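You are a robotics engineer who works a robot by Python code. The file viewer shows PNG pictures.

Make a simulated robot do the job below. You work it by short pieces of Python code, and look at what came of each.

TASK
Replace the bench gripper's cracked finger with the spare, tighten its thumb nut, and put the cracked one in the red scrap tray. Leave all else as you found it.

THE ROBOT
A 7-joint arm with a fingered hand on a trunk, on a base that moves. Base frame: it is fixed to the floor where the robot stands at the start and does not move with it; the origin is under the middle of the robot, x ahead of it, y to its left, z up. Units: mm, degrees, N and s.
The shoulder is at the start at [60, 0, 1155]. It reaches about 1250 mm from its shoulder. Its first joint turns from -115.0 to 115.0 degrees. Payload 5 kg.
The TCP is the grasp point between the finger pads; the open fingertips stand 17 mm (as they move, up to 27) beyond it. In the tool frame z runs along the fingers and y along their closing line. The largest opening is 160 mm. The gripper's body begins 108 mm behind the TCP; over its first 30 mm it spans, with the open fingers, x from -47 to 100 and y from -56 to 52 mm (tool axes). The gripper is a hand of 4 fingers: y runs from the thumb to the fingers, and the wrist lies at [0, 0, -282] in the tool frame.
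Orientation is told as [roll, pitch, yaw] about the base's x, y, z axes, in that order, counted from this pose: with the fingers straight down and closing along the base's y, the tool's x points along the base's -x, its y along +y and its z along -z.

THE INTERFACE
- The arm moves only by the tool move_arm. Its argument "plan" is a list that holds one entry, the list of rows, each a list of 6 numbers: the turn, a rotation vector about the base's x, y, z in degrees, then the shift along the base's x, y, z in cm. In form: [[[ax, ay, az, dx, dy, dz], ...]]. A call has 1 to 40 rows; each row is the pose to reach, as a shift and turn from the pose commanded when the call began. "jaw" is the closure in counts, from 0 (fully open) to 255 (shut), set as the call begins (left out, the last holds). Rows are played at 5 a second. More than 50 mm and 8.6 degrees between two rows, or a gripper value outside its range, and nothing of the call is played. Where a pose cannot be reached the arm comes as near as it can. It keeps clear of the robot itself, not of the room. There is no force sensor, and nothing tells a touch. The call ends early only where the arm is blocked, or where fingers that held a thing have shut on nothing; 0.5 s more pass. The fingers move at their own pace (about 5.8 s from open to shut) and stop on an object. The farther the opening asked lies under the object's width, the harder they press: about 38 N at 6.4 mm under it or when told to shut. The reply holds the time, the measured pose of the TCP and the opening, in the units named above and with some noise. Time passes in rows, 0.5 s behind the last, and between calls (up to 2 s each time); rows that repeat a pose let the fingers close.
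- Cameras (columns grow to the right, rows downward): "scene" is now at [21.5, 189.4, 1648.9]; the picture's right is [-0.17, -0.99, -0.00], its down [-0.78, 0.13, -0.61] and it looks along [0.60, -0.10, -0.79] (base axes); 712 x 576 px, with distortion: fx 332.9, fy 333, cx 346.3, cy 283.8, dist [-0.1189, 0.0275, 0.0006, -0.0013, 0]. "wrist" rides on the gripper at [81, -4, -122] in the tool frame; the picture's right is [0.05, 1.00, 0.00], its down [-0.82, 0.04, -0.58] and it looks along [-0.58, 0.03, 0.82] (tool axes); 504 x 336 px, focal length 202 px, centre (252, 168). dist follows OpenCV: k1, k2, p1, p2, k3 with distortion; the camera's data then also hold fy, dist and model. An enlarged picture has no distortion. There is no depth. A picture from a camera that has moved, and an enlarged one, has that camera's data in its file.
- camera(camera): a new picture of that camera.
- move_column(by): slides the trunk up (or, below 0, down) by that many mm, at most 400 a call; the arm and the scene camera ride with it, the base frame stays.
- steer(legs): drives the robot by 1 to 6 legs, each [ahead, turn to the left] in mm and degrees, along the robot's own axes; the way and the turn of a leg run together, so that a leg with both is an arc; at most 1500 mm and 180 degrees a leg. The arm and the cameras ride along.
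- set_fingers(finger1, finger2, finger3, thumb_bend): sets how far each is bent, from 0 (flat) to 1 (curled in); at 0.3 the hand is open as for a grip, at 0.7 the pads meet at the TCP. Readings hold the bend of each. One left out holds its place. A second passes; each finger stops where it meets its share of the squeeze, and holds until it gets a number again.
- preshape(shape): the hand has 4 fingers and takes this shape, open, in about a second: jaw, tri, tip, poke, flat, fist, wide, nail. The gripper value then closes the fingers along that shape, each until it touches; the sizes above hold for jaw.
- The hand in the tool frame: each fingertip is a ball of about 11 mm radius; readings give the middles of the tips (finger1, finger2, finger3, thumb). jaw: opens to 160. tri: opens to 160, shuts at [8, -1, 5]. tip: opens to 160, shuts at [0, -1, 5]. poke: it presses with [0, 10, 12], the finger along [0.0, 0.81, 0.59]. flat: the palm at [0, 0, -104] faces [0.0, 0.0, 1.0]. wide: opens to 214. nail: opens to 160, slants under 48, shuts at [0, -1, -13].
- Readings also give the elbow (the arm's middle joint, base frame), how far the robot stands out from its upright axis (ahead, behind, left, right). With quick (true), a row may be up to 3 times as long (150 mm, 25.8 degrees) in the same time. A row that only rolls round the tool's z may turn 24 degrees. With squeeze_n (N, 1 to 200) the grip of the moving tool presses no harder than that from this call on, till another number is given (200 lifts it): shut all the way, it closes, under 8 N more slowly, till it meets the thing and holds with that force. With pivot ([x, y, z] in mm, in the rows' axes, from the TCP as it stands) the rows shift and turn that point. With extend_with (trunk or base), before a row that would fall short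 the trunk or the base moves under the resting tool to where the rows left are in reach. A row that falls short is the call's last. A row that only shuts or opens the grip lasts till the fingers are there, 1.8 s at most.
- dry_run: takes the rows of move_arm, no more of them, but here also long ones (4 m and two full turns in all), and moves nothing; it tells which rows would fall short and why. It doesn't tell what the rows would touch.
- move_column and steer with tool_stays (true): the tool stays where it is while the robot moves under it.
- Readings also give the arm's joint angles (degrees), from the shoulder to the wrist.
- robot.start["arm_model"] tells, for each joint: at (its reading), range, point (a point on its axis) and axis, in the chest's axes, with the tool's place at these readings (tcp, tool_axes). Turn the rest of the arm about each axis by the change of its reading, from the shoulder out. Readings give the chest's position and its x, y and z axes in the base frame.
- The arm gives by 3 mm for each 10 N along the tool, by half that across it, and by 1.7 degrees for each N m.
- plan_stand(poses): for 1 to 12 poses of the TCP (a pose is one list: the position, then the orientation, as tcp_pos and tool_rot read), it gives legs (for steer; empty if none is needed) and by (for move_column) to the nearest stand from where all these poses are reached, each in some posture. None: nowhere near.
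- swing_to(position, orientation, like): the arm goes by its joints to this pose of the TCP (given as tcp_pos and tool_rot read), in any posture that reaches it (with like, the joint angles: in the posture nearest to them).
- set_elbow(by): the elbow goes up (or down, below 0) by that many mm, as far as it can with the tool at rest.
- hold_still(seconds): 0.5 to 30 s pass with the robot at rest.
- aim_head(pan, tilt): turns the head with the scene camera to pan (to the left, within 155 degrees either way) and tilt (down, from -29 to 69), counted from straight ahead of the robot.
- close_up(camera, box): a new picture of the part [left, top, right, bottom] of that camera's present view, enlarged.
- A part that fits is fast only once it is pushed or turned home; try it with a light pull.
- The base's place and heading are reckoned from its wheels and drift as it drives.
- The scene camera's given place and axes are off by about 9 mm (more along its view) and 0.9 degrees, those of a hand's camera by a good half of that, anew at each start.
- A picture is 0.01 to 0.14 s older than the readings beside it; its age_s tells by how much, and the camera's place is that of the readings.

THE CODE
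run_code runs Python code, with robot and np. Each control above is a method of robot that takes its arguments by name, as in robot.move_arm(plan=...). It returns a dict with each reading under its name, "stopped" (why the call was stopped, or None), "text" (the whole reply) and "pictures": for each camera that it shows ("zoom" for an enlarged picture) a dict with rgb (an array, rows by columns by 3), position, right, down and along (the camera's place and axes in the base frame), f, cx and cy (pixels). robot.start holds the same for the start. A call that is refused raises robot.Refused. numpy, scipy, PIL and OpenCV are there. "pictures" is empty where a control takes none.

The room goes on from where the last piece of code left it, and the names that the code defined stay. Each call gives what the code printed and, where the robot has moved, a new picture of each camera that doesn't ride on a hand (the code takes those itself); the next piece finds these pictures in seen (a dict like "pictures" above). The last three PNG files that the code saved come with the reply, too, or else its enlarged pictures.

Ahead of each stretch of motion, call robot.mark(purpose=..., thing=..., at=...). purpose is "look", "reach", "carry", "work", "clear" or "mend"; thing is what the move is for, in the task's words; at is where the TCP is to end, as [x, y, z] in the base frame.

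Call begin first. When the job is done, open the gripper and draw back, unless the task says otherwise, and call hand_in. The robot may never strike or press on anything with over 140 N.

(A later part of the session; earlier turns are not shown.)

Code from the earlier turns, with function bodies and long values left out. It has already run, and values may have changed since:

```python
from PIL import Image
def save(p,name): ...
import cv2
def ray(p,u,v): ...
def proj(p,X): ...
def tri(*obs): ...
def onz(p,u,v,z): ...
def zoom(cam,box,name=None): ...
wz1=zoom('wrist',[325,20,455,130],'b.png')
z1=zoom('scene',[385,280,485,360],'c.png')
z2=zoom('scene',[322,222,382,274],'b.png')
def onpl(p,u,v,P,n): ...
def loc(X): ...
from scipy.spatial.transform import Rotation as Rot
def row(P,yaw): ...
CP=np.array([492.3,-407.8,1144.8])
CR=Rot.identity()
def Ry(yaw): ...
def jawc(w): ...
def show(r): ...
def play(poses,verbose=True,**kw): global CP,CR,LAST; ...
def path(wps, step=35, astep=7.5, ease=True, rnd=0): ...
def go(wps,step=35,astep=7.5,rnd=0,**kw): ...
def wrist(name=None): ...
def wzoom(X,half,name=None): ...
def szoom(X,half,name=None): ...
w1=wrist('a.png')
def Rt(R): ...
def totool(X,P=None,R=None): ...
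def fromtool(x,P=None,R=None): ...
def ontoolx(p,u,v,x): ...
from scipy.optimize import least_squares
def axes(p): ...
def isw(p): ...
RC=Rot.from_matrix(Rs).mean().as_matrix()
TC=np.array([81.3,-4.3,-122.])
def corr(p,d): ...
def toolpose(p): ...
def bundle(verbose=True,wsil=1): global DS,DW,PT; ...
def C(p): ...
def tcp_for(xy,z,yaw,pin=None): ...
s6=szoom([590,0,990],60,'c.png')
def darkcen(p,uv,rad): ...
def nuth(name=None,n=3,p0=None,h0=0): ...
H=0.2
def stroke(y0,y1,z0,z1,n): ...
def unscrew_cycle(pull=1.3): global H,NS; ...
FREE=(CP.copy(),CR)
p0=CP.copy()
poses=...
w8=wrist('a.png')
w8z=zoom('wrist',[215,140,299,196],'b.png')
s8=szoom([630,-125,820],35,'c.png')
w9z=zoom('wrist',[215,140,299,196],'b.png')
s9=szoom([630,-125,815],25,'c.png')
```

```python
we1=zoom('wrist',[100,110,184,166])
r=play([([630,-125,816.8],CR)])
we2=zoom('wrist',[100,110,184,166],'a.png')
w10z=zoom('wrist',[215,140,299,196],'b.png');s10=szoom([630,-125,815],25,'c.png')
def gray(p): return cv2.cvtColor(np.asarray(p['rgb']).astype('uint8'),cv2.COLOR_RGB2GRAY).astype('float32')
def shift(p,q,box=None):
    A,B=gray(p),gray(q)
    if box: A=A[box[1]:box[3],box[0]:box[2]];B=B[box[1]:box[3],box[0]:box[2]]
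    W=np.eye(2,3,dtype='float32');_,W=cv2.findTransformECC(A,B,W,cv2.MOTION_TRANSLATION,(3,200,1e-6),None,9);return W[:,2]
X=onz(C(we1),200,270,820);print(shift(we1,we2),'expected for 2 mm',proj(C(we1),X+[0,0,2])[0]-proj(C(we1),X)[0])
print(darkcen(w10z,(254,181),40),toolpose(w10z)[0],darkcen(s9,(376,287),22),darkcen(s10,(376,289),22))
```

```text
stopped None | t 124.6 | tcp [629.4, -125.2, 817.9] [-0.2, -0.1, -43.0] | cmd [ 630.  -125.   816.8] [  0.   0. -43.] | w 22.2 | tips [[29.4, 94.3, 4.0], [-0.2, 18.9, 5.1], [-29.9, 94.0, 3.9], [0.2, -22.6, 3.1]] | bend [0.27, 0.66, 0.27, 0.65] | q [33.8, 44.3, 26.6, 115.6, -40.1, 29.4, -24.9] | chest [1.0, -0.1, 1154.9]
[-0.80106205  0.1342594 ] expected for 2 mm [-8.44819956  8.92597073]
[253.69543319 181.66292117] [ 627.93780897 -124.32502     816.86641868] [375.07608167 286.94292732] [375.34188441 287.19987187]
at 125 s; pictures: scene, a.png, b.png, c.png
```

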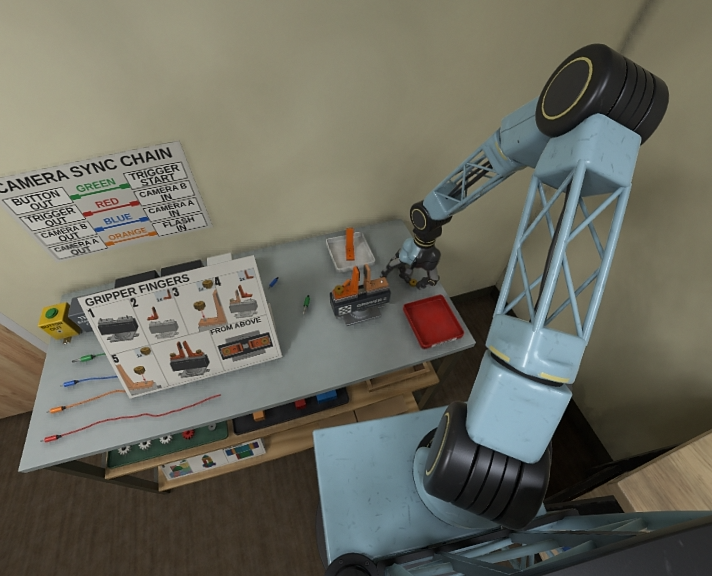

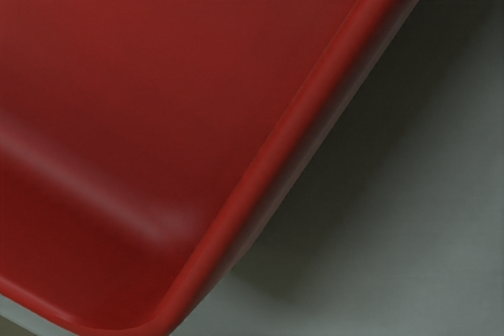

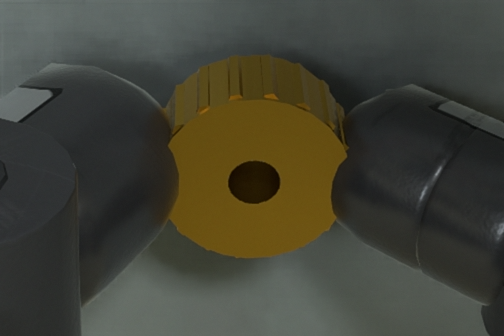

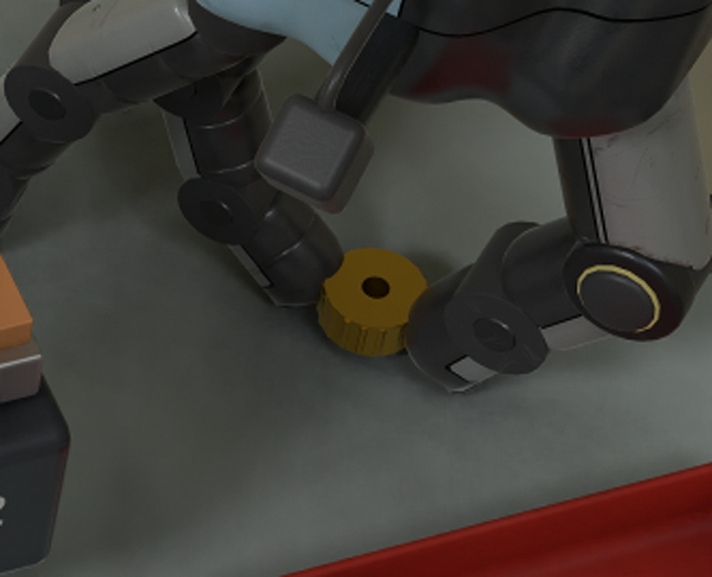

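```python
A_=PT['nutL']-PT['nutR'];A_[2]=0;A_/=np.linalg.norm(A_);B_=np.array([A_[1],-A_[0],0]);YG=np.degrees(np.arctan2(A_[1],A_[0]));print(YG)
def loc(X): return np.array([(X-PT['nutR'])@A_,(X-PT['nutR'])@B_,X[2]]).round(2)
for n in ('dowR','topBN','topBF','topFN','topFF','heelN'): print(n,loc(PT[n]))
sref=zoom('scene',[345,255,405,305])
G=PT['nutR']+45.2*A_+np.array([2.0,.8,0])
robot.mark(purpose='clear',thing='thumb nut',at=[630,-125,860])
r=play([(CP.copy(),CR),([630,-125,822],CR),([630,-125,840],CR),([630,-125,860],CR)],jaw=jawc(38))
wn=wzoom([628,-124,817],42,'c.png')
robot.mark(purpose='reach',thing='cracked finger',at=tcp_for(G,970,YG).tolist())
ps=path([([630,-120,975],-12),([612,-70,1035],35),(tcp_for(G,1025,YG),YG)],step=35,astep=8.3,rnd=1.5);print(len(ps))
r=play(ps)
w11=wrist('a.png');w11z=wzoom(PT['dowR']+[0,0,10],63,'b.png')
```

```text
98.00489301007319
dowR [ 2.4790e+01 -4.0000e-02  9.1523e+02]
topBN [ 44.33 -11.91 995.06]
topBF [ 43.91  11.46 995.2 ]
topFN [ 50.7  -11.55 994.74]
topFF [ 50.4   11.52 994.97]
heelN [-12.45 -13.75 916.17]
stopped None | t 127.3 | tcp [629.2, -126.5, 858.9] [-0.1, -0.1, -42.9] | cmd [ 630. -125.  860.] [  0.   0. -43.] | w 38.2 | tips [[30.0, 124.6, -16.0], [-0.5, 29.7, 6.8], [-29.6, 125.5, -14.7], [0.2, -31.9, 4.2]] | bend [0.01, 0.6, 0.01, 0.61] | q [36.9, 40.8, 30.5, 116.1, -37.8, 33.1, -27.0] | chest [-0.4, -0.3, 1155.1]
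18
stopped None | t 131.3 | tcp [562.7, 47.3, 1025.0] [0.1, 0.2, 98.0] | cmd [ 564.29   47.13 1025.  ] [ 0.  0. 98.] | w 38.1 | tips [[30.0, 124.6, -16.0], [-0.5, 29.7, 6.8], [-29.6, 125.5, -14.7], [0.2, -31.9, 4.2]] | bend [0.01, 0.6, 0.01, 0.61] | q [55.1, 40.7, 78.5, 124.0, -49.0, 58.1, -136.6] | chest [-0.6, -0.5, 1155.3]
at 131 s; pictures: scene, c.png, a.png, b.png
```

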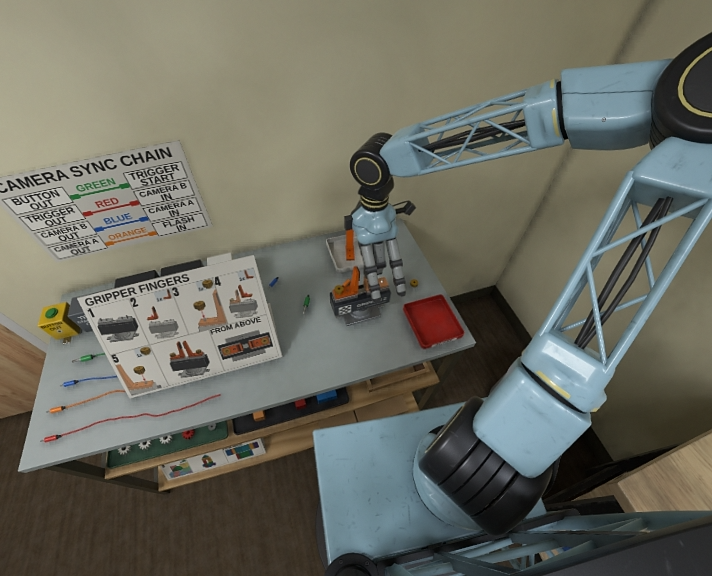

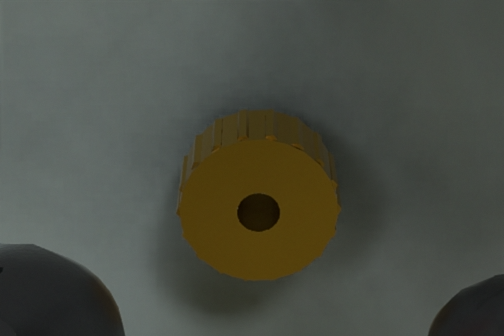

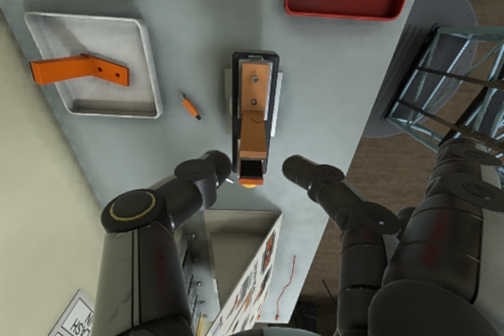

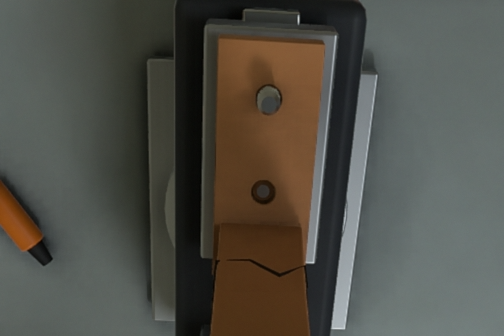

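```python
w11a=zoom('wrist',[212,58,296,114],'a.png');w11b=zoom('wrist',[210,130,294,186],'b.png');w11c=zoom('wrist',[25,36,133,108],'c.png')
print(proj(C(w11a),PT['dowR']),proj(C(w11b),[PT[n] for n in('topBN','topBF','topFN','topFF')]),proj(C(w11c),[PT[n] for n in('spS','spD','spT1','spT2')]),toolpose(w11)[0],CP)
```

```text
[[264.66282202 260.07229204]] [[360.79098709 128.3959065 ]
 [200.12624858 119.32164632]
 [353.83750938 164.57831487]
 [198.57640282 157.01355791]] [[435.64796857 180.41469125]
 [353.59403387 154.18777357]
 [ 63.87894516 129.97545715]
 [ 87.92621526 226.80313916]] [ 562.11417462   45.5494023  1024.426617  ] [ 564.28958628   47.12533887 1025.        ]
at 131 s; pictures: a.png, b.png, c.png
```

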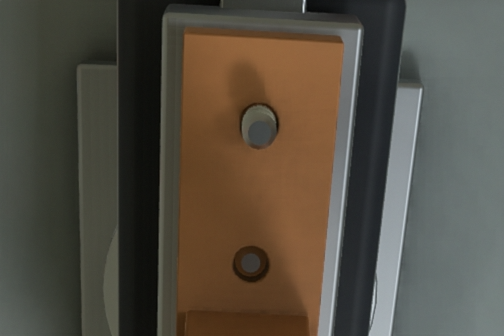

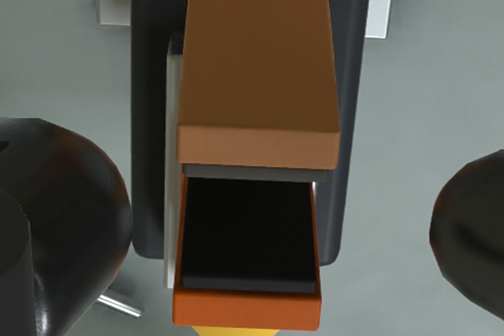

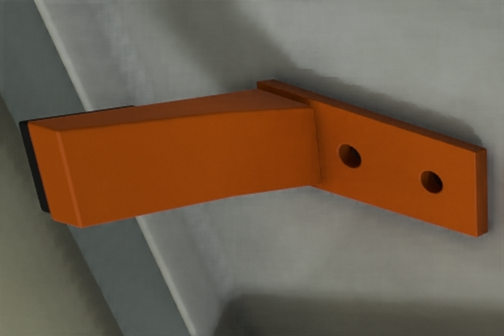

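```python
def T(p):
    # the picture's camera expressed in the tool frame
    q=dict(p);q['position']=TC.copy();q['right'],q['down'],q['along']=RC.T;return corr(q,DW)
def W(p,P=None,R=None):
    # the picture's camera in the commanded frame
    P=CP if P is None else P;R=CR if R is None else R
    q=T(p);M=Rt(R);q['position']=P+M@q['position']
    for k in('right','down','along'): q[k]=M@q[k]
    return q
def onzf(p,u,v,z):
    o,d=ray(p,u,v);return o+d*(z-o[2])/d[2]
zt=1024.4-995
tops=[onzf(T(w11b),*uv,zt) for uv in [(179,125),(338,133),(336,168),(178,161)]];print(np.round(tops,1))
hs=[onzf(T(w11a),*uv,1024.4-915.2) for uv in [(259,122),(251,264)]];print(np.round(hs,1))
ct=np.mean(tops,0)
G2=fromtool([ct[0]+2.1,ct[1],0]);print(G2,G)
robot.mark(purpose='reach',thing='cracked finger',at=tcp_for(G2,970,YG).tolist())
r=play([(tcp_for(G2,z,YG),YG) for z in(1018,1000,982,972,970)])
w12=wrist('a.png');w12a=zoom('wrist',[212,72,296,128],'b.png');w12b=zoom('wrist',[195,125,315,205],'c.png');P12=(CP.copy(),CR)
```

```text
[[ -0.8 -16.1  29.4]
 [ -0.9   7.1  29.4]
 [ -6.9   7.4  29.4]
 [ -6.9 -16.1  29.4]]
[[ 43.6  -4.3 109.2]
 [ 18.4  -4.3 109.2]]
[ 568.41481355   49.49566346 1025.        ] [565.4778937   47.29244807 932.89151972]
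stopped None | t 132.7 | tcp [565.9, 48.6, 968.9] [0.2, 0.0, 97.8] | cmd [567.23  49.33 970.  ] [ 0.  0. 98.] | w 38.1 | tips [[30.0, 124.6, -16.0], [-0.5, 29.7, 6.8], [-29.6, 125.5, -14.7], [0.2, -31.9, 4.2]] | bend [0.01, 0.6, 0.01, 0.61] | q [50.2, 43.6, 71.4, 125.4, -54.6, 53.3, -132.7] | chest [-0.8, -0.6, 1155.3]
at 133 s; pictures: scene, a.png, b.png, c.png
```

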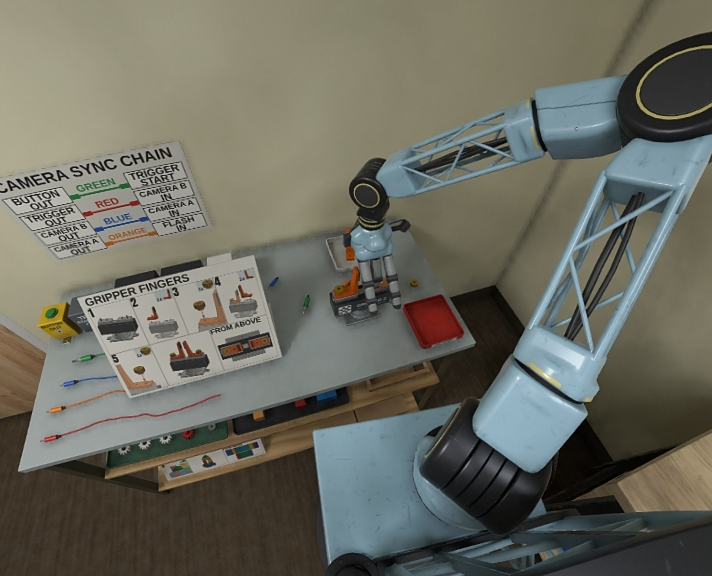

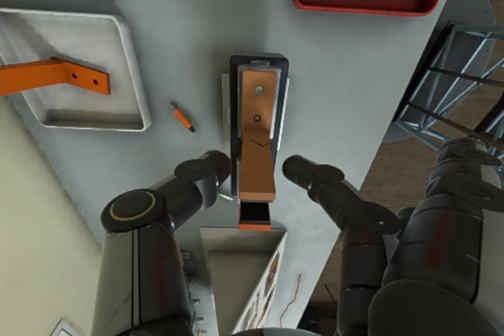

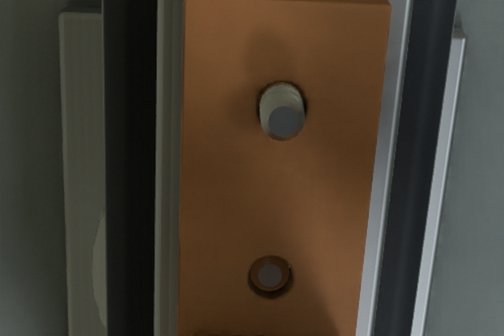

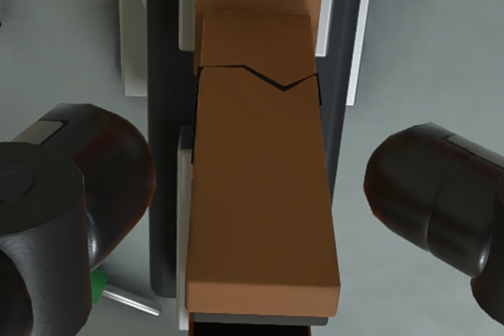

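```python
print(np.round([onzf(T(w12a),*uv,54) for uv in [(282,105),(270.5,276.5)]],1),np.round([onzf(T(w12b),*uv,54-79.8) for uv in [(187,283),(340,289),(335,317),(188,310)]],1))
robot.mark(purpose='reach',thing='cracked finger',at=CP.tolist())
r=play([(CP.copy(),CR)],jaw=jawc(15),squeeze_n=25)
BOXH=[212,66,296,130];BOXT=[215,160,299,216]
w13a=zoom('wrist',BOXH,'a.png');w13b=zoom('wrist',BOXT,'b.png');s13=szoom([565,30,950],35,'c.png');P13=(CP.copy(),CR)
```

```text
[[45.4 -1.9 54. ]
 [20.3 -1.9 54. ]] [[  0.2 -13.6 -25.8]
 [  0.2  10.  -25.8]
 [ -5.7   9.9 -25.8]
 [ -5.4 -13.3 -25.8]]
stopped None | t 134.2 | tcp [566.0, 48.7, 968.7] [0.2, 0.1, 97.8] | cmd [567.23  49.33 970.  ] [ 0.  0. 98.] | w 22.8 | tips [[30.0, 112.3, -4.5], [0.1, 19.6, 5.2], [-30.7, 111.3, -4.9], [0.4, -20.9, 3.2]] | bend [0.13, 0.66, 0.13, 0.65] | q [50.2, 43.6, 71.4, 125.4, -54.6, 53.3, -132.7] | chest [-0.6, -0.5, 1155.2]
at 134 s; pictures: scene, a.png, b.png, c.png
```

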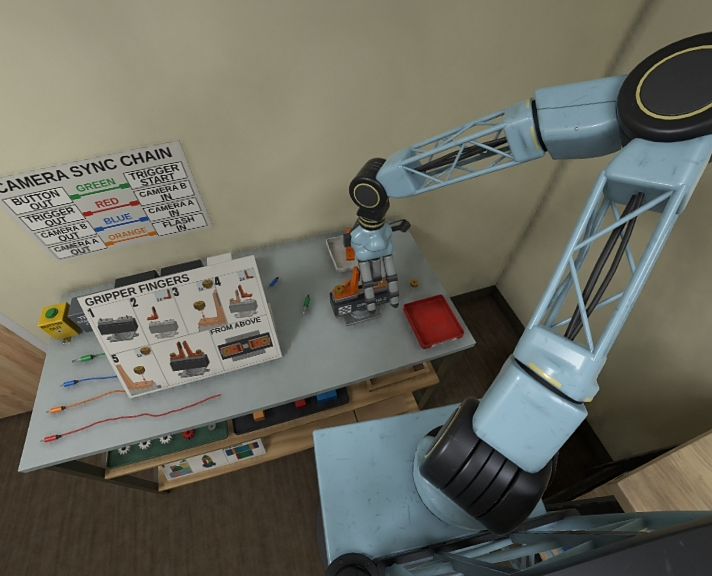

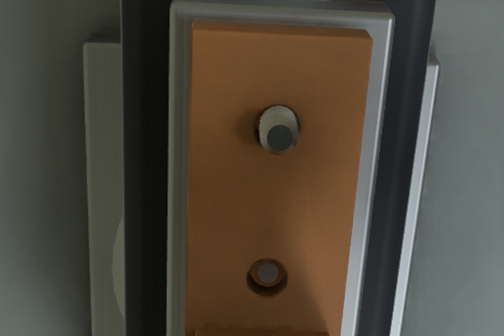

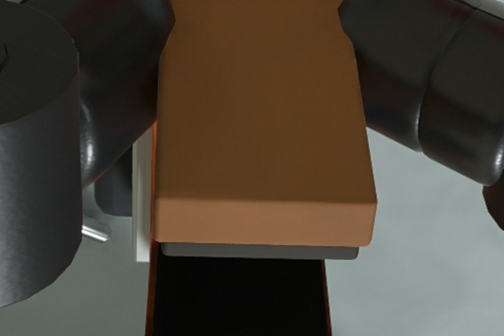

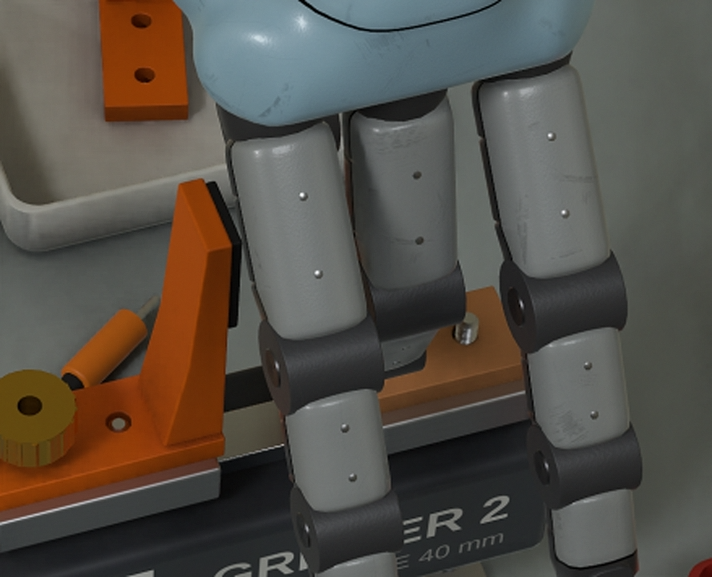

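```python
robot.mark(purpose='carry',thing='cracked finger',at=(CP+[0,0,21]).tolist())
p0=CP.copy()
r=play([(p0+[0,0,d],CR) for d in(2,6,11,17,21)])
w14a=zoom('wrist',[212,58,296,130],'a.png');w14b=zoom('wrist',BOXT,'b.png');s14=szoom([565,30,950],35,'c.png');P14=(CP.copy(),CR);w14h=zoom('wrist',BOXH);w14=wrist()
```

```text
stopped None | t 135.7 | tcp [566.2, 49.0, 990.1] [0.1, 0.1, 97.8] | cmd [567.23  49.33 991.  ] [ 0.  0. 98.] | w 22.6 | tips [[30.4, 94.5, 4.4], [0.1, 19.6, 5.2], [-29.7, 94.9, 3.7], [0.4, -20.9, 3.2]] | bend [0.27, 0.66, 0.26, 0.65] | q [52.0, 42.8, 74.4, 124.7, -52.6, 55.5, -134.0] | chest [-0.6, -0.3, 1154.9]
at 136 s; pictures: scene, a.png, b.png, c.png
```

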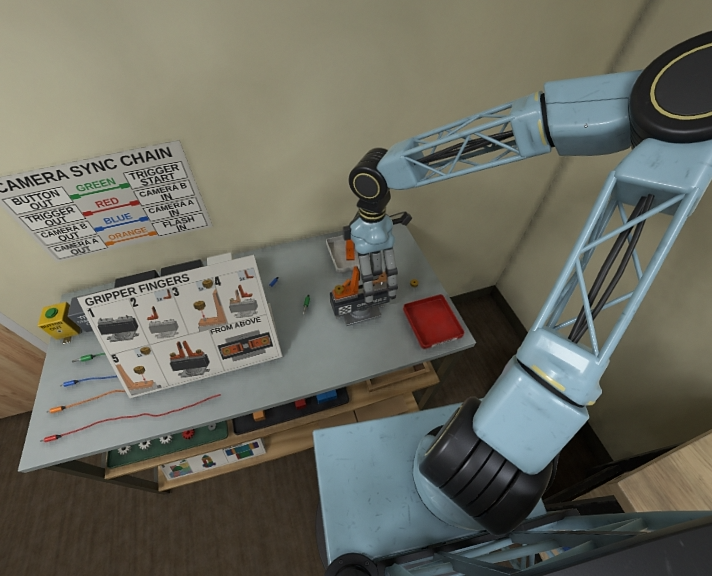

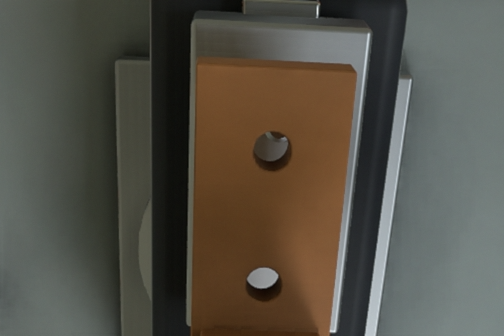

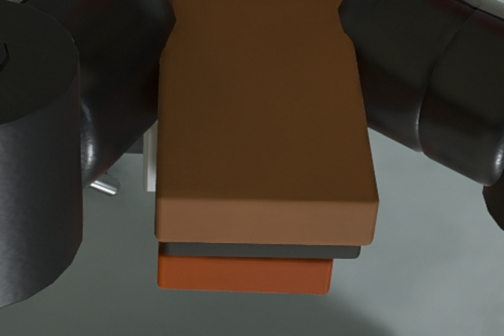

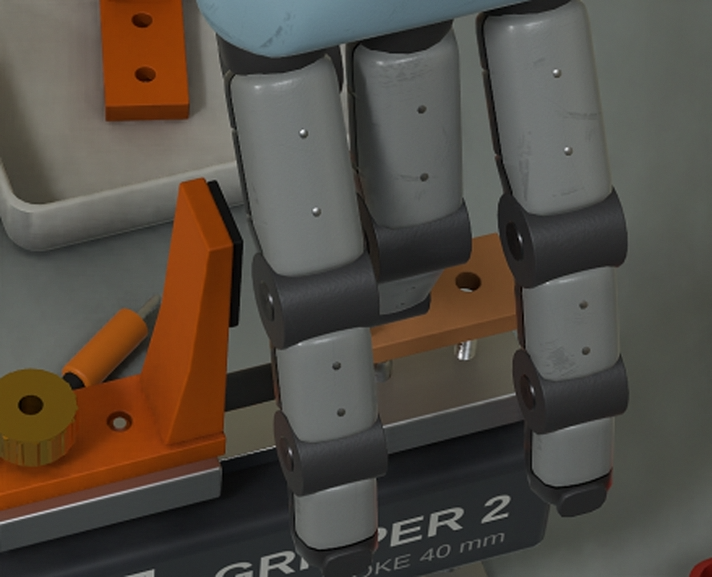

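```python
cs=np.array([onz(C(z1),*uv,820) for uv in [(556,383),(268,464),(131,175),(400,108)]]);RT=cs.mean(0);print(cs,RT)
Pd=RT+[2,1,0]-26*Rt(Ry(50))[:,0];Pd[2]=864.5
robot.mark(purpose='carry',thing='cracked finger',at=Pd.tolist())
ps=path([([560,15,1005],92),([520,-90,990],68),([Pd[0],Pd[1],930],53),([Pd[0],Pd[1],872],50)],step=32,rnd=1)+[([Pd[0],Pd[1],867],50),(Pd,50)]
r=play(ps)
w15=wrist('a.png');w15h=zoom('wrist',BOXH,'b.png');s15=szoom(RT,50,'c.png');print(toolpose(w15)[0],shift(w14h,w15h,[220,80,330,310]))
```

```text
[[ 418.2 -215.5  820. ]
 [ 401.5  -87.3  820. ]
 [ 545.9  -69.9  820. ]
 [ 562.  -198.7  820. ]] [ 481.9  -142.85  820.  ]
stopped None | t 138.3 | tcp [497.7, -123.1, 864.0] [0.2, 0.1, 50.1] | cmd [ 500.61 -121.93  864.5 ] [ 0.  0. 50.] | w 22.6 | tips [[30.4, 94.5, 4.4], [0.1, 19.6, 5.2], [-29.7, 94.9, 3.7], [0.4, -20.9, 3.2]] | bend [0.27, 0.66, 0.26, 0.65] | q [59.2, 41.1, 51.1, 133.8, -63.0, 35.0, -98.1] | chest [-0.7, -0.6, 1154.8]
[ 498.8750906  -122.71647738  863.11251144] [  1.2026242 -22.506628 ]
at 138 s; pictures: scene, a.png, b.png, c.png
```

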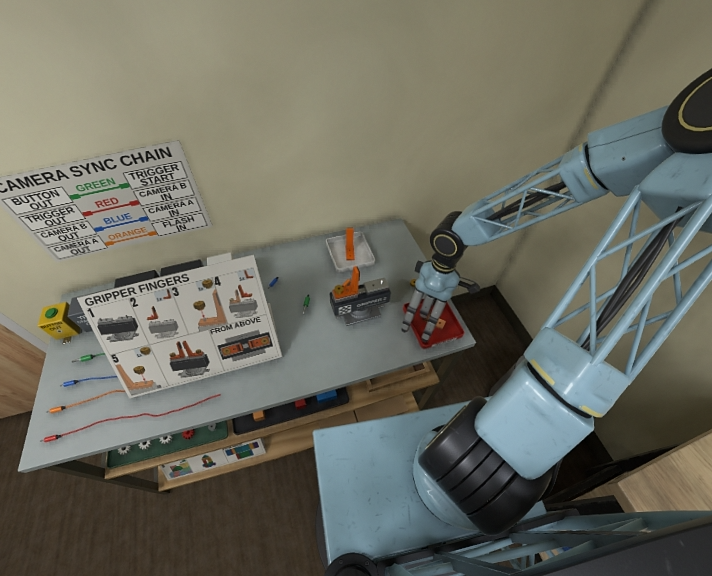

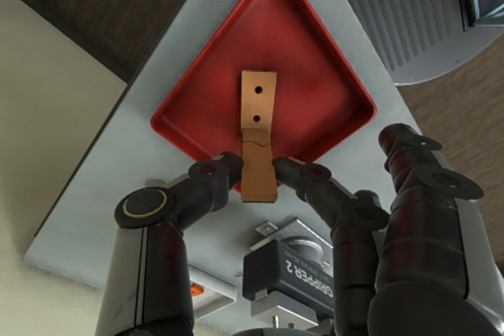

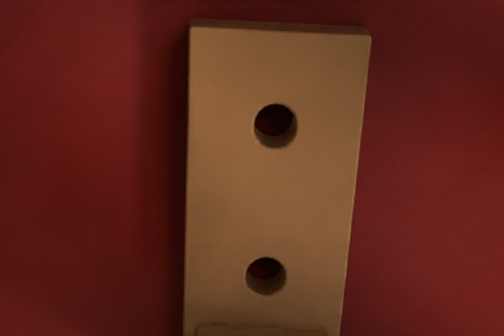

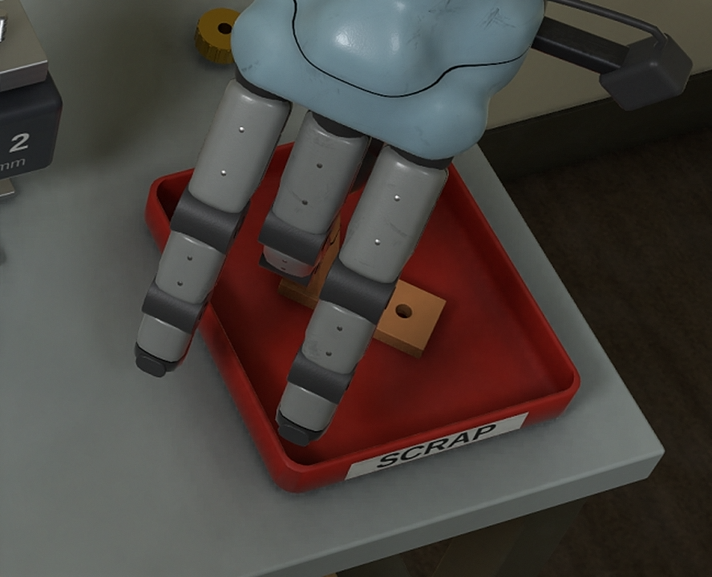

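```python
se=zoom('scene',[345,262,405,310],'a.png')
print('bench back edge',[onz(C(z2),*uv,800) for uv in [(0,150),(712,2)]],[onz(C(w11),*uv,800) for uv in [(8,28),(97,203)]])
print({n:PT[n].round(1) for n in('spS','spD','spT1','spT2')})
Pg=np.array([571.1,1.,934.3]);Rg=Ry(-124)
for uv in [(552,197),(538,268),(513,190),(505,240)]:
    print([totool(onpl(C(s6),*uv,fromtool([0,y,0],Pg,Rg),Rt(Rg)[:,1]),Pg,Rg).round(0) for y in(-20,0,20)])
sw=zoom('scene',[290,170,480,320],'b.png')
sn=szoom([628,-124,817],20,'c.png')
```

```text
bench back edge [array([900.5, 147. , 800. ]), array([ 933.9, -101.1,  800. ])] [array([922.3,  24.5, 800. ]), array([878.6, 362.3, 800. ])]
{'spS': array([774.5,  56. , 810.2]), 'spD': array([799.4,  52.9, 809.8]), 'spT1': array([816.5,  38.8, 890.4]), 'spT2': array([820.1,  62.4, 889.5])}
[array([ -68.,  -20., -181.]), array([ -65.,    0., -161.]), array([ -62.,   20., -142.])]
[array([ -69.,  -20., -141.]), array([ -66.,    0., -120.]), array([-64.,  20., -99.])]
[array([ -53.,  -20., -178.]), array([ -50.,    0., -159.]), array([ -46.,   20., -139.])]
[array([ -54.,  -20., -151.]), array([ -51.,    0., -130.]), array([ -47.,   20., -109.])]
at 138 s; pictures: a.png, b.png, c.png
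```

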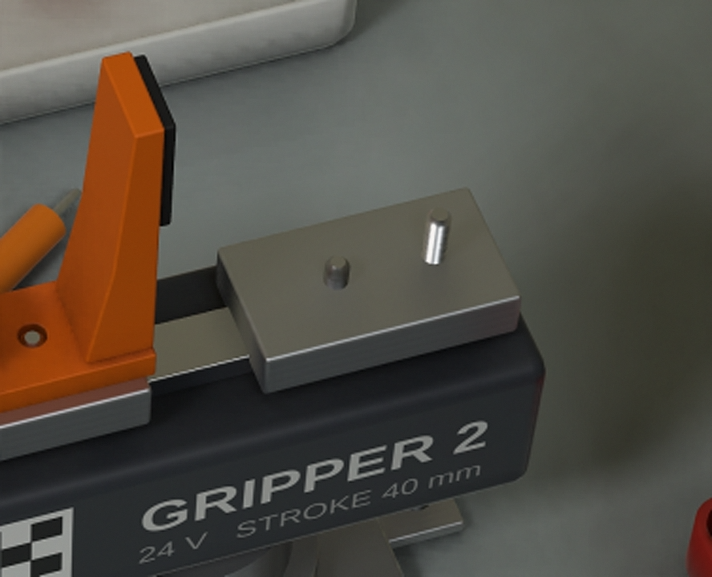

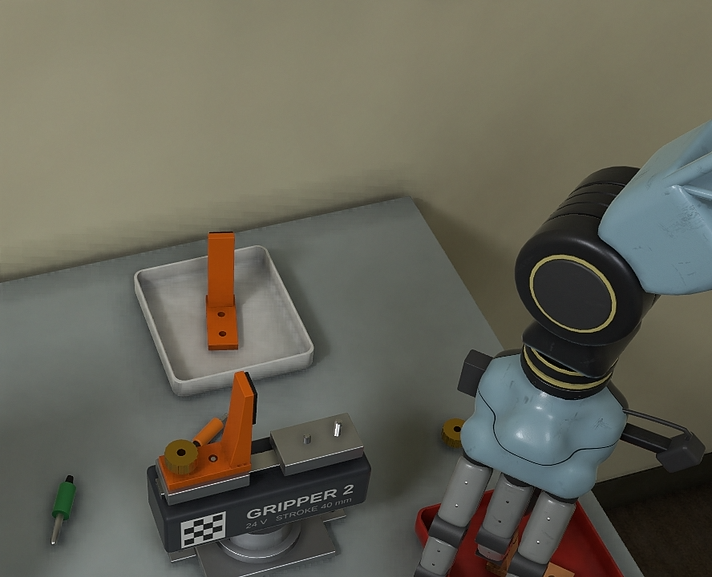

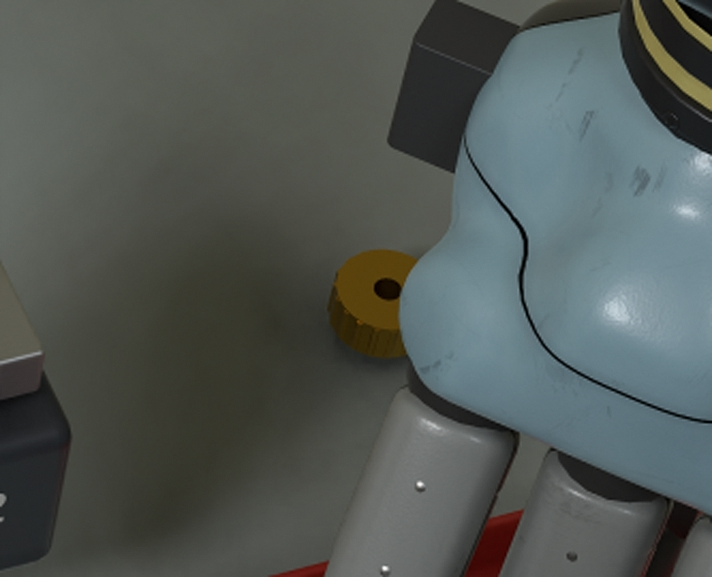

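```python
ds=PT['spD']-PT['spS'];ds[2]=0;ds/=np.linalg.norm(ds);YS=-7.3
GS=PT['spS']+45.2*ds+[2.5,1,0]
robot.mark(purpose='clear',thing='cracked finger',at=(CP+[0,0,55]).tolist())
p0=CP.copy()
r=play([(p0,CR),(p0+[0,0,6],CR),(p0+[0,0,28],CR),(p0+[0,0,55],CR)],jaw=jawc(38),verbose=False)
robot.mark(purpose='reach',thing='spare finger',at=tcp_for(GS,865,YS).tolist())
ps=path([([530,-120,965],42),([700,-75,965],10),(tcp_for(GS,925,YS),YS)],step=38,rnd=1.5);print(len(ps))
r=play(ps)
w16=wrist('a.png');w16a=zoom('wrist',[212,56,296,112],'b.png');w16b=zoom('wrist',[210,125,294,181],'c.png');P16=(CP.copy(),CR);print(toolpose(w16)[0])
```

```text
12
stopped None | t 143.6 | tcp [820.0, 53.0, 923.2] [-0.3, 0.2, -7.3] | cmd [821.98  52.58 925.  ] [ 0.   0.  -7.3] | w 38.1 | tips [[29.5, 123.8, -13.9], [-0.4, 29.0, 6.2], [-30.2, 125.3, -14.9], [0.7, -32.0, 3.9]] | bend [0.02, 0.61, 0.01, 0.61] | q [22.1, 53.3, 42.3, 85.4, -40.2, 57.3, -51.6] | chest [-0.3, -0.4, 1156.9]
[819.18265737  52.8381093  923.50214379]
at 144 s; pictures: scene, a.png, b.png, c.png
```

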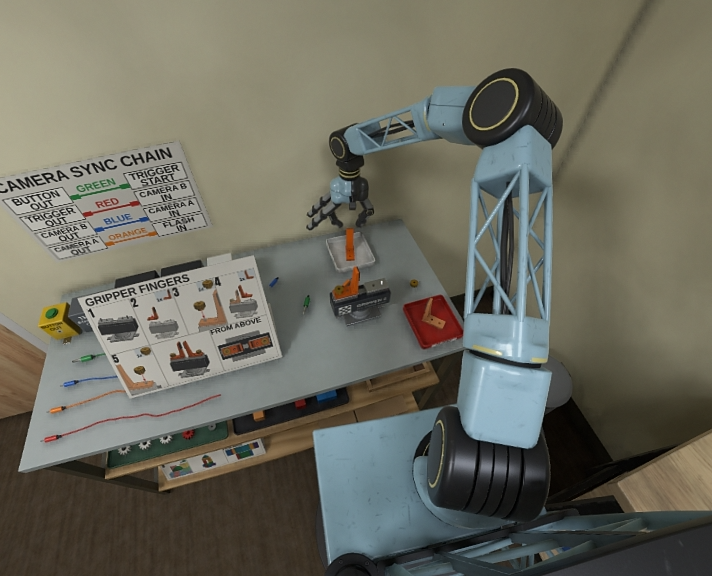

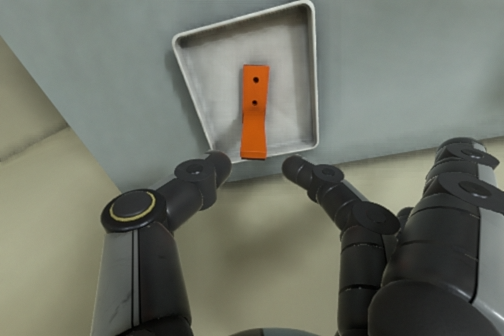

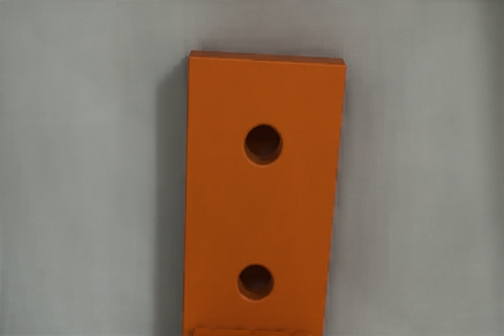

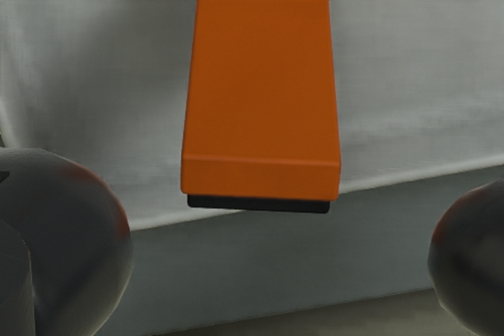

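```python
FM=dict(S=(0,0,0),D=(-25.05,0,0),HL=(12.5,-13.6,0),HR=(12.5,13.6,0),BL=(-44.4,-11.7,-79.8),BR=(-44.4,11.7,-79.8),FL=(-50.4,-11.7,-79.8),FR=(-50.4,11.7,-79.8))
def fitf(obs,z0=54):
    def res(x):
        R=Rot.from_rotvec(x[3:],degrees=True)
        return np.concatenate([proj(T(p),x[:3]+R.apply(FM[n]))[0]-[u,v] for n,(p,u,v) in obs.items()])
    s=least_squares(res,[45,0,z0,0,0,0]);print(s.x.round(2),'res',np.round(s.fun,1));return s.x
f11=fitf(dict(S=(w11a,259,122),D=(w11a,251,264),HL=(w11a,184,34),HR=(w11a,343,42),BL=(w11b,179,125),BR=(w11b,339,133),FR=(w11b,336,168),FL=(w11b,178,161)),109)
f13=fitf(dict(S=(w13a,277.3,126.5),D=(w13a,267.3,277),HL=(w13a,192.5,29),HR=(w13a,372,38),BL=(w13b,157,196),BR=(w13b,378,202),FR=(w13b,372,246),FL=(w13b,155,241)))
f16=fitf(dict(S=(w16a,263.5,144.5),D=(w16a,255.5,282.5),HL=(w16a,189.5,56),HR=(w16a,346.5,65),BL=(w16b,182,157),BR=(w16b,341,164),FR=(w16b,338,200),FL=(w16b,181,193)),113)
M=Rt(CR);Rf=Rot.from_rotvec(f16[3:],degrees=True)
hs=[onzf(T(w16a),*uv,f16[2]) for uv in [(263.5,144.5),(255.5,282.5),(189.5,56),(346.5,65),(184,320),(325,320)]];print(np.round(hs,2))
hs=[onzf(T(w11a),*uv,f11[2]) for uv in [(259,122),(251,264),(184,34),(343,42),(177,320),(319,320)]];print(np.round(hs,2))
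```

```text
[ 44.55  -4.36 107.03  -0.15  -0.28  -0.12] res [ 0.1 -3.1  0.3 -2.1  0.   1.8 -0.4  2.8 -1.5  0.3  1.7 -0.4  0.9  0.2
 -1.1  0.2]
[46.11 -2.24 51.42  0.83 -0.84 -0.22] res [-0.2 -4.2 -0.  -1.7  0.5  2.6 -0.4  2.6 -1.6  1.   1.5  0.9  0.8 -0.6
 -0.6 -1. ]
[ 42.71  -3.42 108.77  -0.54  -0.86  -0.17] res [ 0.1 -4.2  0.2 -1.   0.   2.4 -0.3  2.2 -1.2 -0.1  1.4  0.5  0.7  0.1
 -0.9 -0.3]
[[ 42.01  -3.4  108.77]
 [ 17.37  -3.36 108.77]
 [ 55.59 -17.06 108.77]
 [ 55.61  10.16 108.77]
 [  9.41 -16.8  108.77]
 [ 10.84  10.55 108.77]]
[[ 44.04  -4.35 107.03]
 [ 19.07  -4.34 107.03]
 [ 57.32 -17.99 107.03]
 [ 57.51   9.23 107.03]
 [  7.57 -18.05 107.03]
 [  9.     9.45 107.03]]
at 144 s; pictures: none, as the robot has not moved
```

```python
FM['HL']=(13.3,-13.6,0);FM['HR']=(13.3,13.6,0);FM['D']=(-24.8,0,0)
G3=fromtool([-2.8,-1.8,0])
robot.mark(purpose='reach',thing='spare finger',at=[G3[0],G3[1],867])
r=play([([G3[0],G3[1],z],YS) for z in(917,898,879,869,867)])
w17a=zoom('wrist',BOXH,'a.png');w17b=zoom('wrist',[195,125,315,205],'b.png')
```

```text
stopped None | t 144.9 | tcp [822.5, 50.0, 867.2] [-0.3, 0.2, -7.3] | cmd [824.53  50.43 867.  ] [ 0.   0.  -7.3] | w 38.1 | tips [[29.5, 123.8, -13.9], [-0.4, 29.0, 6.2], [-30.2, 125.3, -14.9], [0.7, -32.0, 3.9]] | bend [0.02, 0.61, 0.01, 0.61] | q [21.2, 57.4, 40.6, 85.3, -43.1, 53.9, -50.1] | chest [0.1, 0.7, 1154.7]
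at 145 s; pictures: scene, a.png, b.png
```

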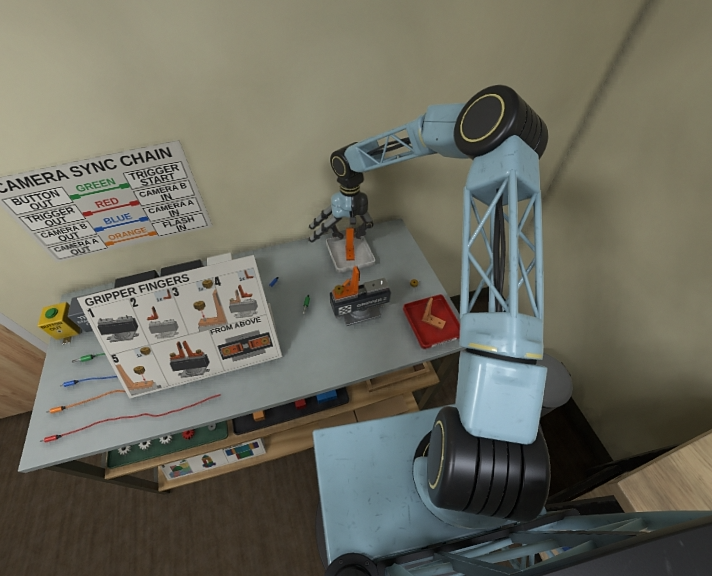

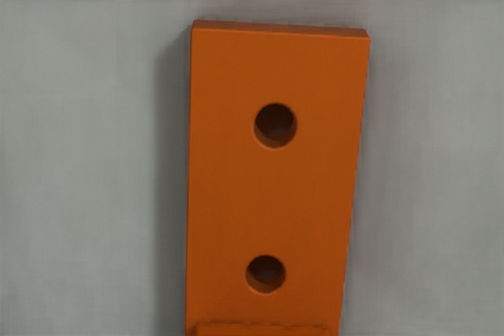

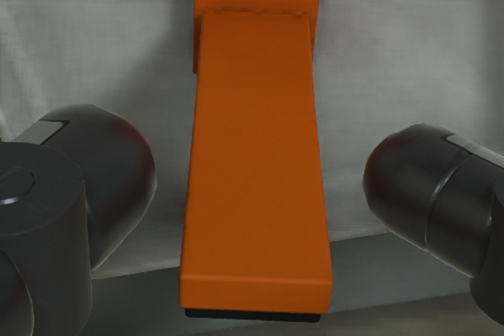

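```python
robot.mark(purpose='reach',thing='spare finger',at=CP.tolist())
r=play([(CP.copy(),CR)],jaw=jawc(15),squeeze_n=30)
w18a=zoom('wrist',BOXH);w18b=zoom('wrist',BOXT)
if 17<r['grip_width']<26:
    HOV=P14[0]+[0,0,2]
    robot.mark(purpose='carry',thing='spare finger',at=P13[0].tolist())
    p0=CP.copy()
    ps=[(p0+[0,0,5],CR)]+path([(p0+[-2,0,45],YS),([730,30,1040],45),([574,42,1040],YG),(HOV+[0,0,6],YG)],step=32,astep=7.5,rnd=1.2)+[(HOV+[0,0,1.5],YG),(HOV,YG)]
    print(len(ps));r=play(ps)
w19a=zoom('wrist',[212,58,296,130],'a.png');w19b=zoom('wrist',BOXT,'b.png');s19=szoom([565,30,950],35,'c.png');w19h=zoom('wrist',BOXH);w19=wrist()
```

```text
stopped None | t 146.4 | tcp [822.5, 49.8, 867.5] [-0.3, 0.1, -7.3] | cmd [824.53  50.43 867.  ] [ 0.   0.  -7.3] | w 21.9 | tips [[29.9, 111.2, -4.3], [-0.2, 19.1, 4.7], [-29.7, 110.5, -3.8], [-0.4, -22.0, 3.5]] | bend [0.13, 0.66, 0.14, 0.64] | q [21.2, 57.3, 40.6, 85.3, -43.1, 53.8, -50.1] | chest [0.1, 0.6, 1154.7]
21
stopped None | t 151.1 | tcp [566.8, 50.5, 992.8] [0.3, 0.2, 97.8] | cmd [567.23  49.33 993.  ] [ 0.  0. 98.] | w 21.9 | tips [[29.7, 95.1, 4.0], [-0.2, 19.1, 4.7], [-29.9, 94.4, 5.4], [-0.4, -22.0, 3.5]] | bend [0.27, 0.66, 0.27, 0.64] | q [52.4, 43.6, 75.4, 124.6, -53.2, 56.5, -133.5] | chest [0.2, 0.5, 1154.4]
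at 151 s; pictures: scene, a.png, b.png, c.png
```

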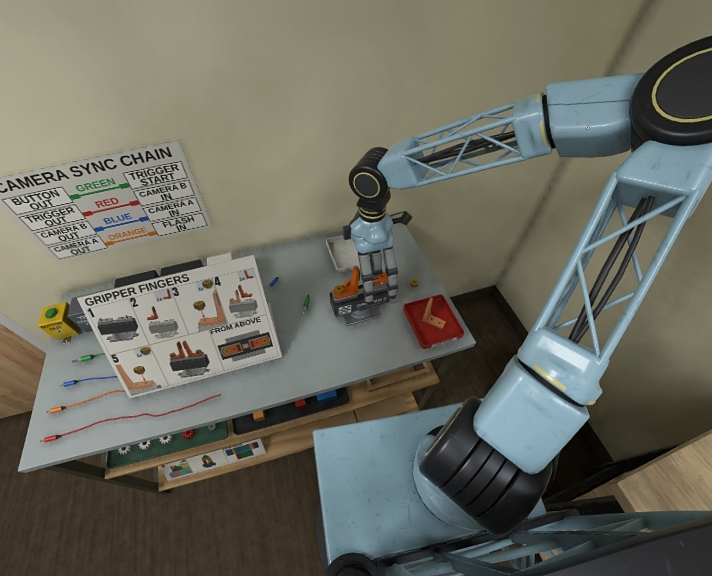

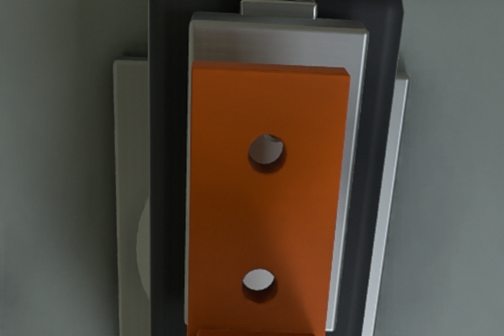

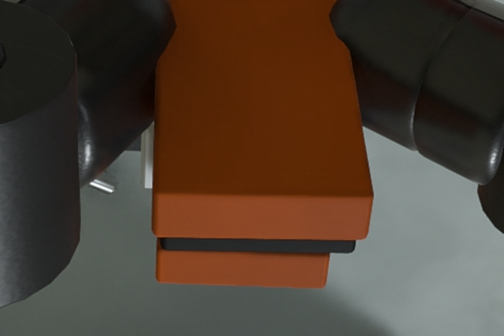

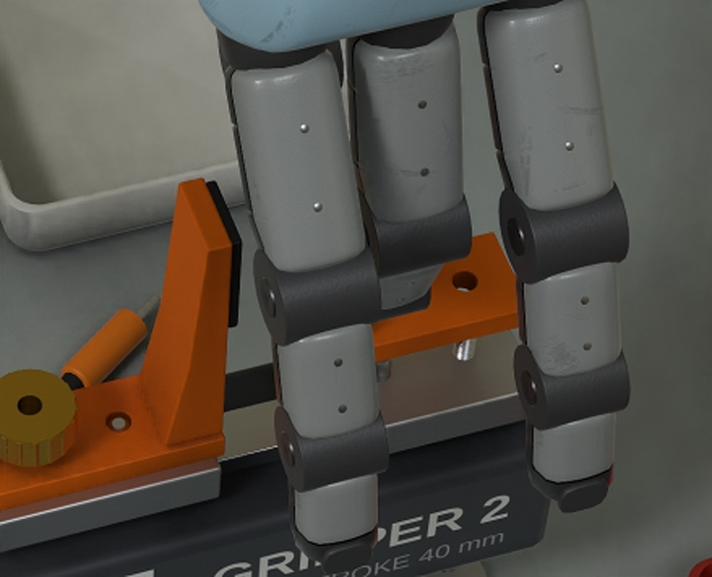

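```python
def fitcircle(p,uv,r0,k=.35):
    # outer edge of a dark hole: outermost strong dark-to-bright step in the red channel
    from scipy.ndimage import map_coordinates,gaussian_filter
    im=np.asarray(p['rgb']).astype(float);g=gaussian_filter(im[...,0]-im[...,2],.8);pts=[]
    for t in np.linspace(0,2*np.pi,48,endpoint=False):
        rs=np.arange(r0*(1-k),r0*(1+k),.1);v=map_coordinates(g,[uv[1]+rs*np.sin(t),uv[0]+rs*np.cos(t)],order=3);i=np.argmax(np.gradient(v));pts.append([uv[0]+rs[i]*np.cos(t),uv[1]+rs[i]*np.sin(t)])
    pts=np.array(pts);s=least_squares(lambda x:np.hypot(*(pts-x[:2]).T)-x[2],[*uv,r0],loss='cauchy',f_scale=.4);return s.x.round(2)
for n,p,uvs in [('13',w13a,[(277.3,126.5),(267.3,277)]),('14',w14h,[(275.5,126),(266,276)]),('18',w18a,[(275.5,126),(266,275)]),('19',w19h,[(270,129),(261,278)])]:
    print(n,fitcircle(p,uvs[0],22),fitcircle(p,uvs[1],20))
im=np.hstack([np.asarray(p['rgb'])[:,60:460] for p in(w13a,w14h,w19h)]);Image.fromarray(cv2.resize(np.clip(im*1.5,0,255).astype('uint8'),None,fx=1.5,fy=1.5,interpolation=cv2.INTER_CUBIC)).save('a.png')
print('static shift',shift(w14a,w19a,[160,0,395,50]),shift(w14a,w19a,[100,40,145,120]),shift(w14b,w19b,[300,272,350,310]))
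f13=fitf(dict(S=(w13a,277.3,126.5),D=(w13a,267.3,277),HL=(w13a,192.5,29),HR=(w13a,372,38),BL=(w13b,157,196),BR=(w13b,378,202),FR=(w13b,372,246),FL=(w13b,155,241)))
f14=fitf(dict(S=(w14a,*fitcircle(w14a,(272.3,150),19.5)[:2]),D=(w14a,*fitcircle(w14a,(264,283.7),18)[:2]),HL=(w14a,197,64),HR=(w14a,356.5,71),BL=(w14b,157,196),BR=(w14b,379,202),FR=(w14b,373,246),FL=(w14b,155,241)))
f19=fitf(dict(S=(w19a,*fitcircle(w19a,(267,153),19.5)[:2]),D=(w19a,*fitcircle(w19a,(259.3,285.3),18)[:2]),HL=(w19a,192.5,68),HR=(w19a,349.5,74),BL=(w19b,153,189),BR=(w19b,373,195),FR=(w19b,368,240),FL=(w19b,152,236)))
sz=szoom([570,5,925],20,'b.png')
```

```text
13 [276.61 127.62  23.05] [266.41 275.93  20.01]
14 [274.19 127.66  21.82] [264.58 277.08  19.47]
18 [268.78 130.21  21.64] [260.82 278.87  19.  ]
19 [268.51 131.04  21.69] [259.9  278.81  19.45]
static shift [-2.771243   1.0937899] [-1.7555896  0.4491004] [-3.6482296 -3.953527 ]
[45.48 -2.21 52.    0.82 -1.01 -0.25] res [-0.4 -0.9  0.  -0.6  0.8  0.7 -0.5  0.6 -1.1  1.   1.   0.8  0.3 -0.7
 -0.1 -1.1]
[45.4  -2.63 51.89  1.2  -1.26 -0.15] res [ 0.1 -1.3  0.1  0.1  0.5  0.  -0.6  1.1 -0.9  1.2  0.8  0.3  0.  -0.9
  0.  -0.6]
[44.52 -3.46 53.4   1.36 -1.78 -0.34] res [ 0.1 -1.4  0.2  0.2  0.1  0.  -0.2  1.3 -0.8  2.3  1.2  0.5 -0.1 -1.6
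 -0.6 -1.3]
at 151 s; pictures: a.png, b.png
```

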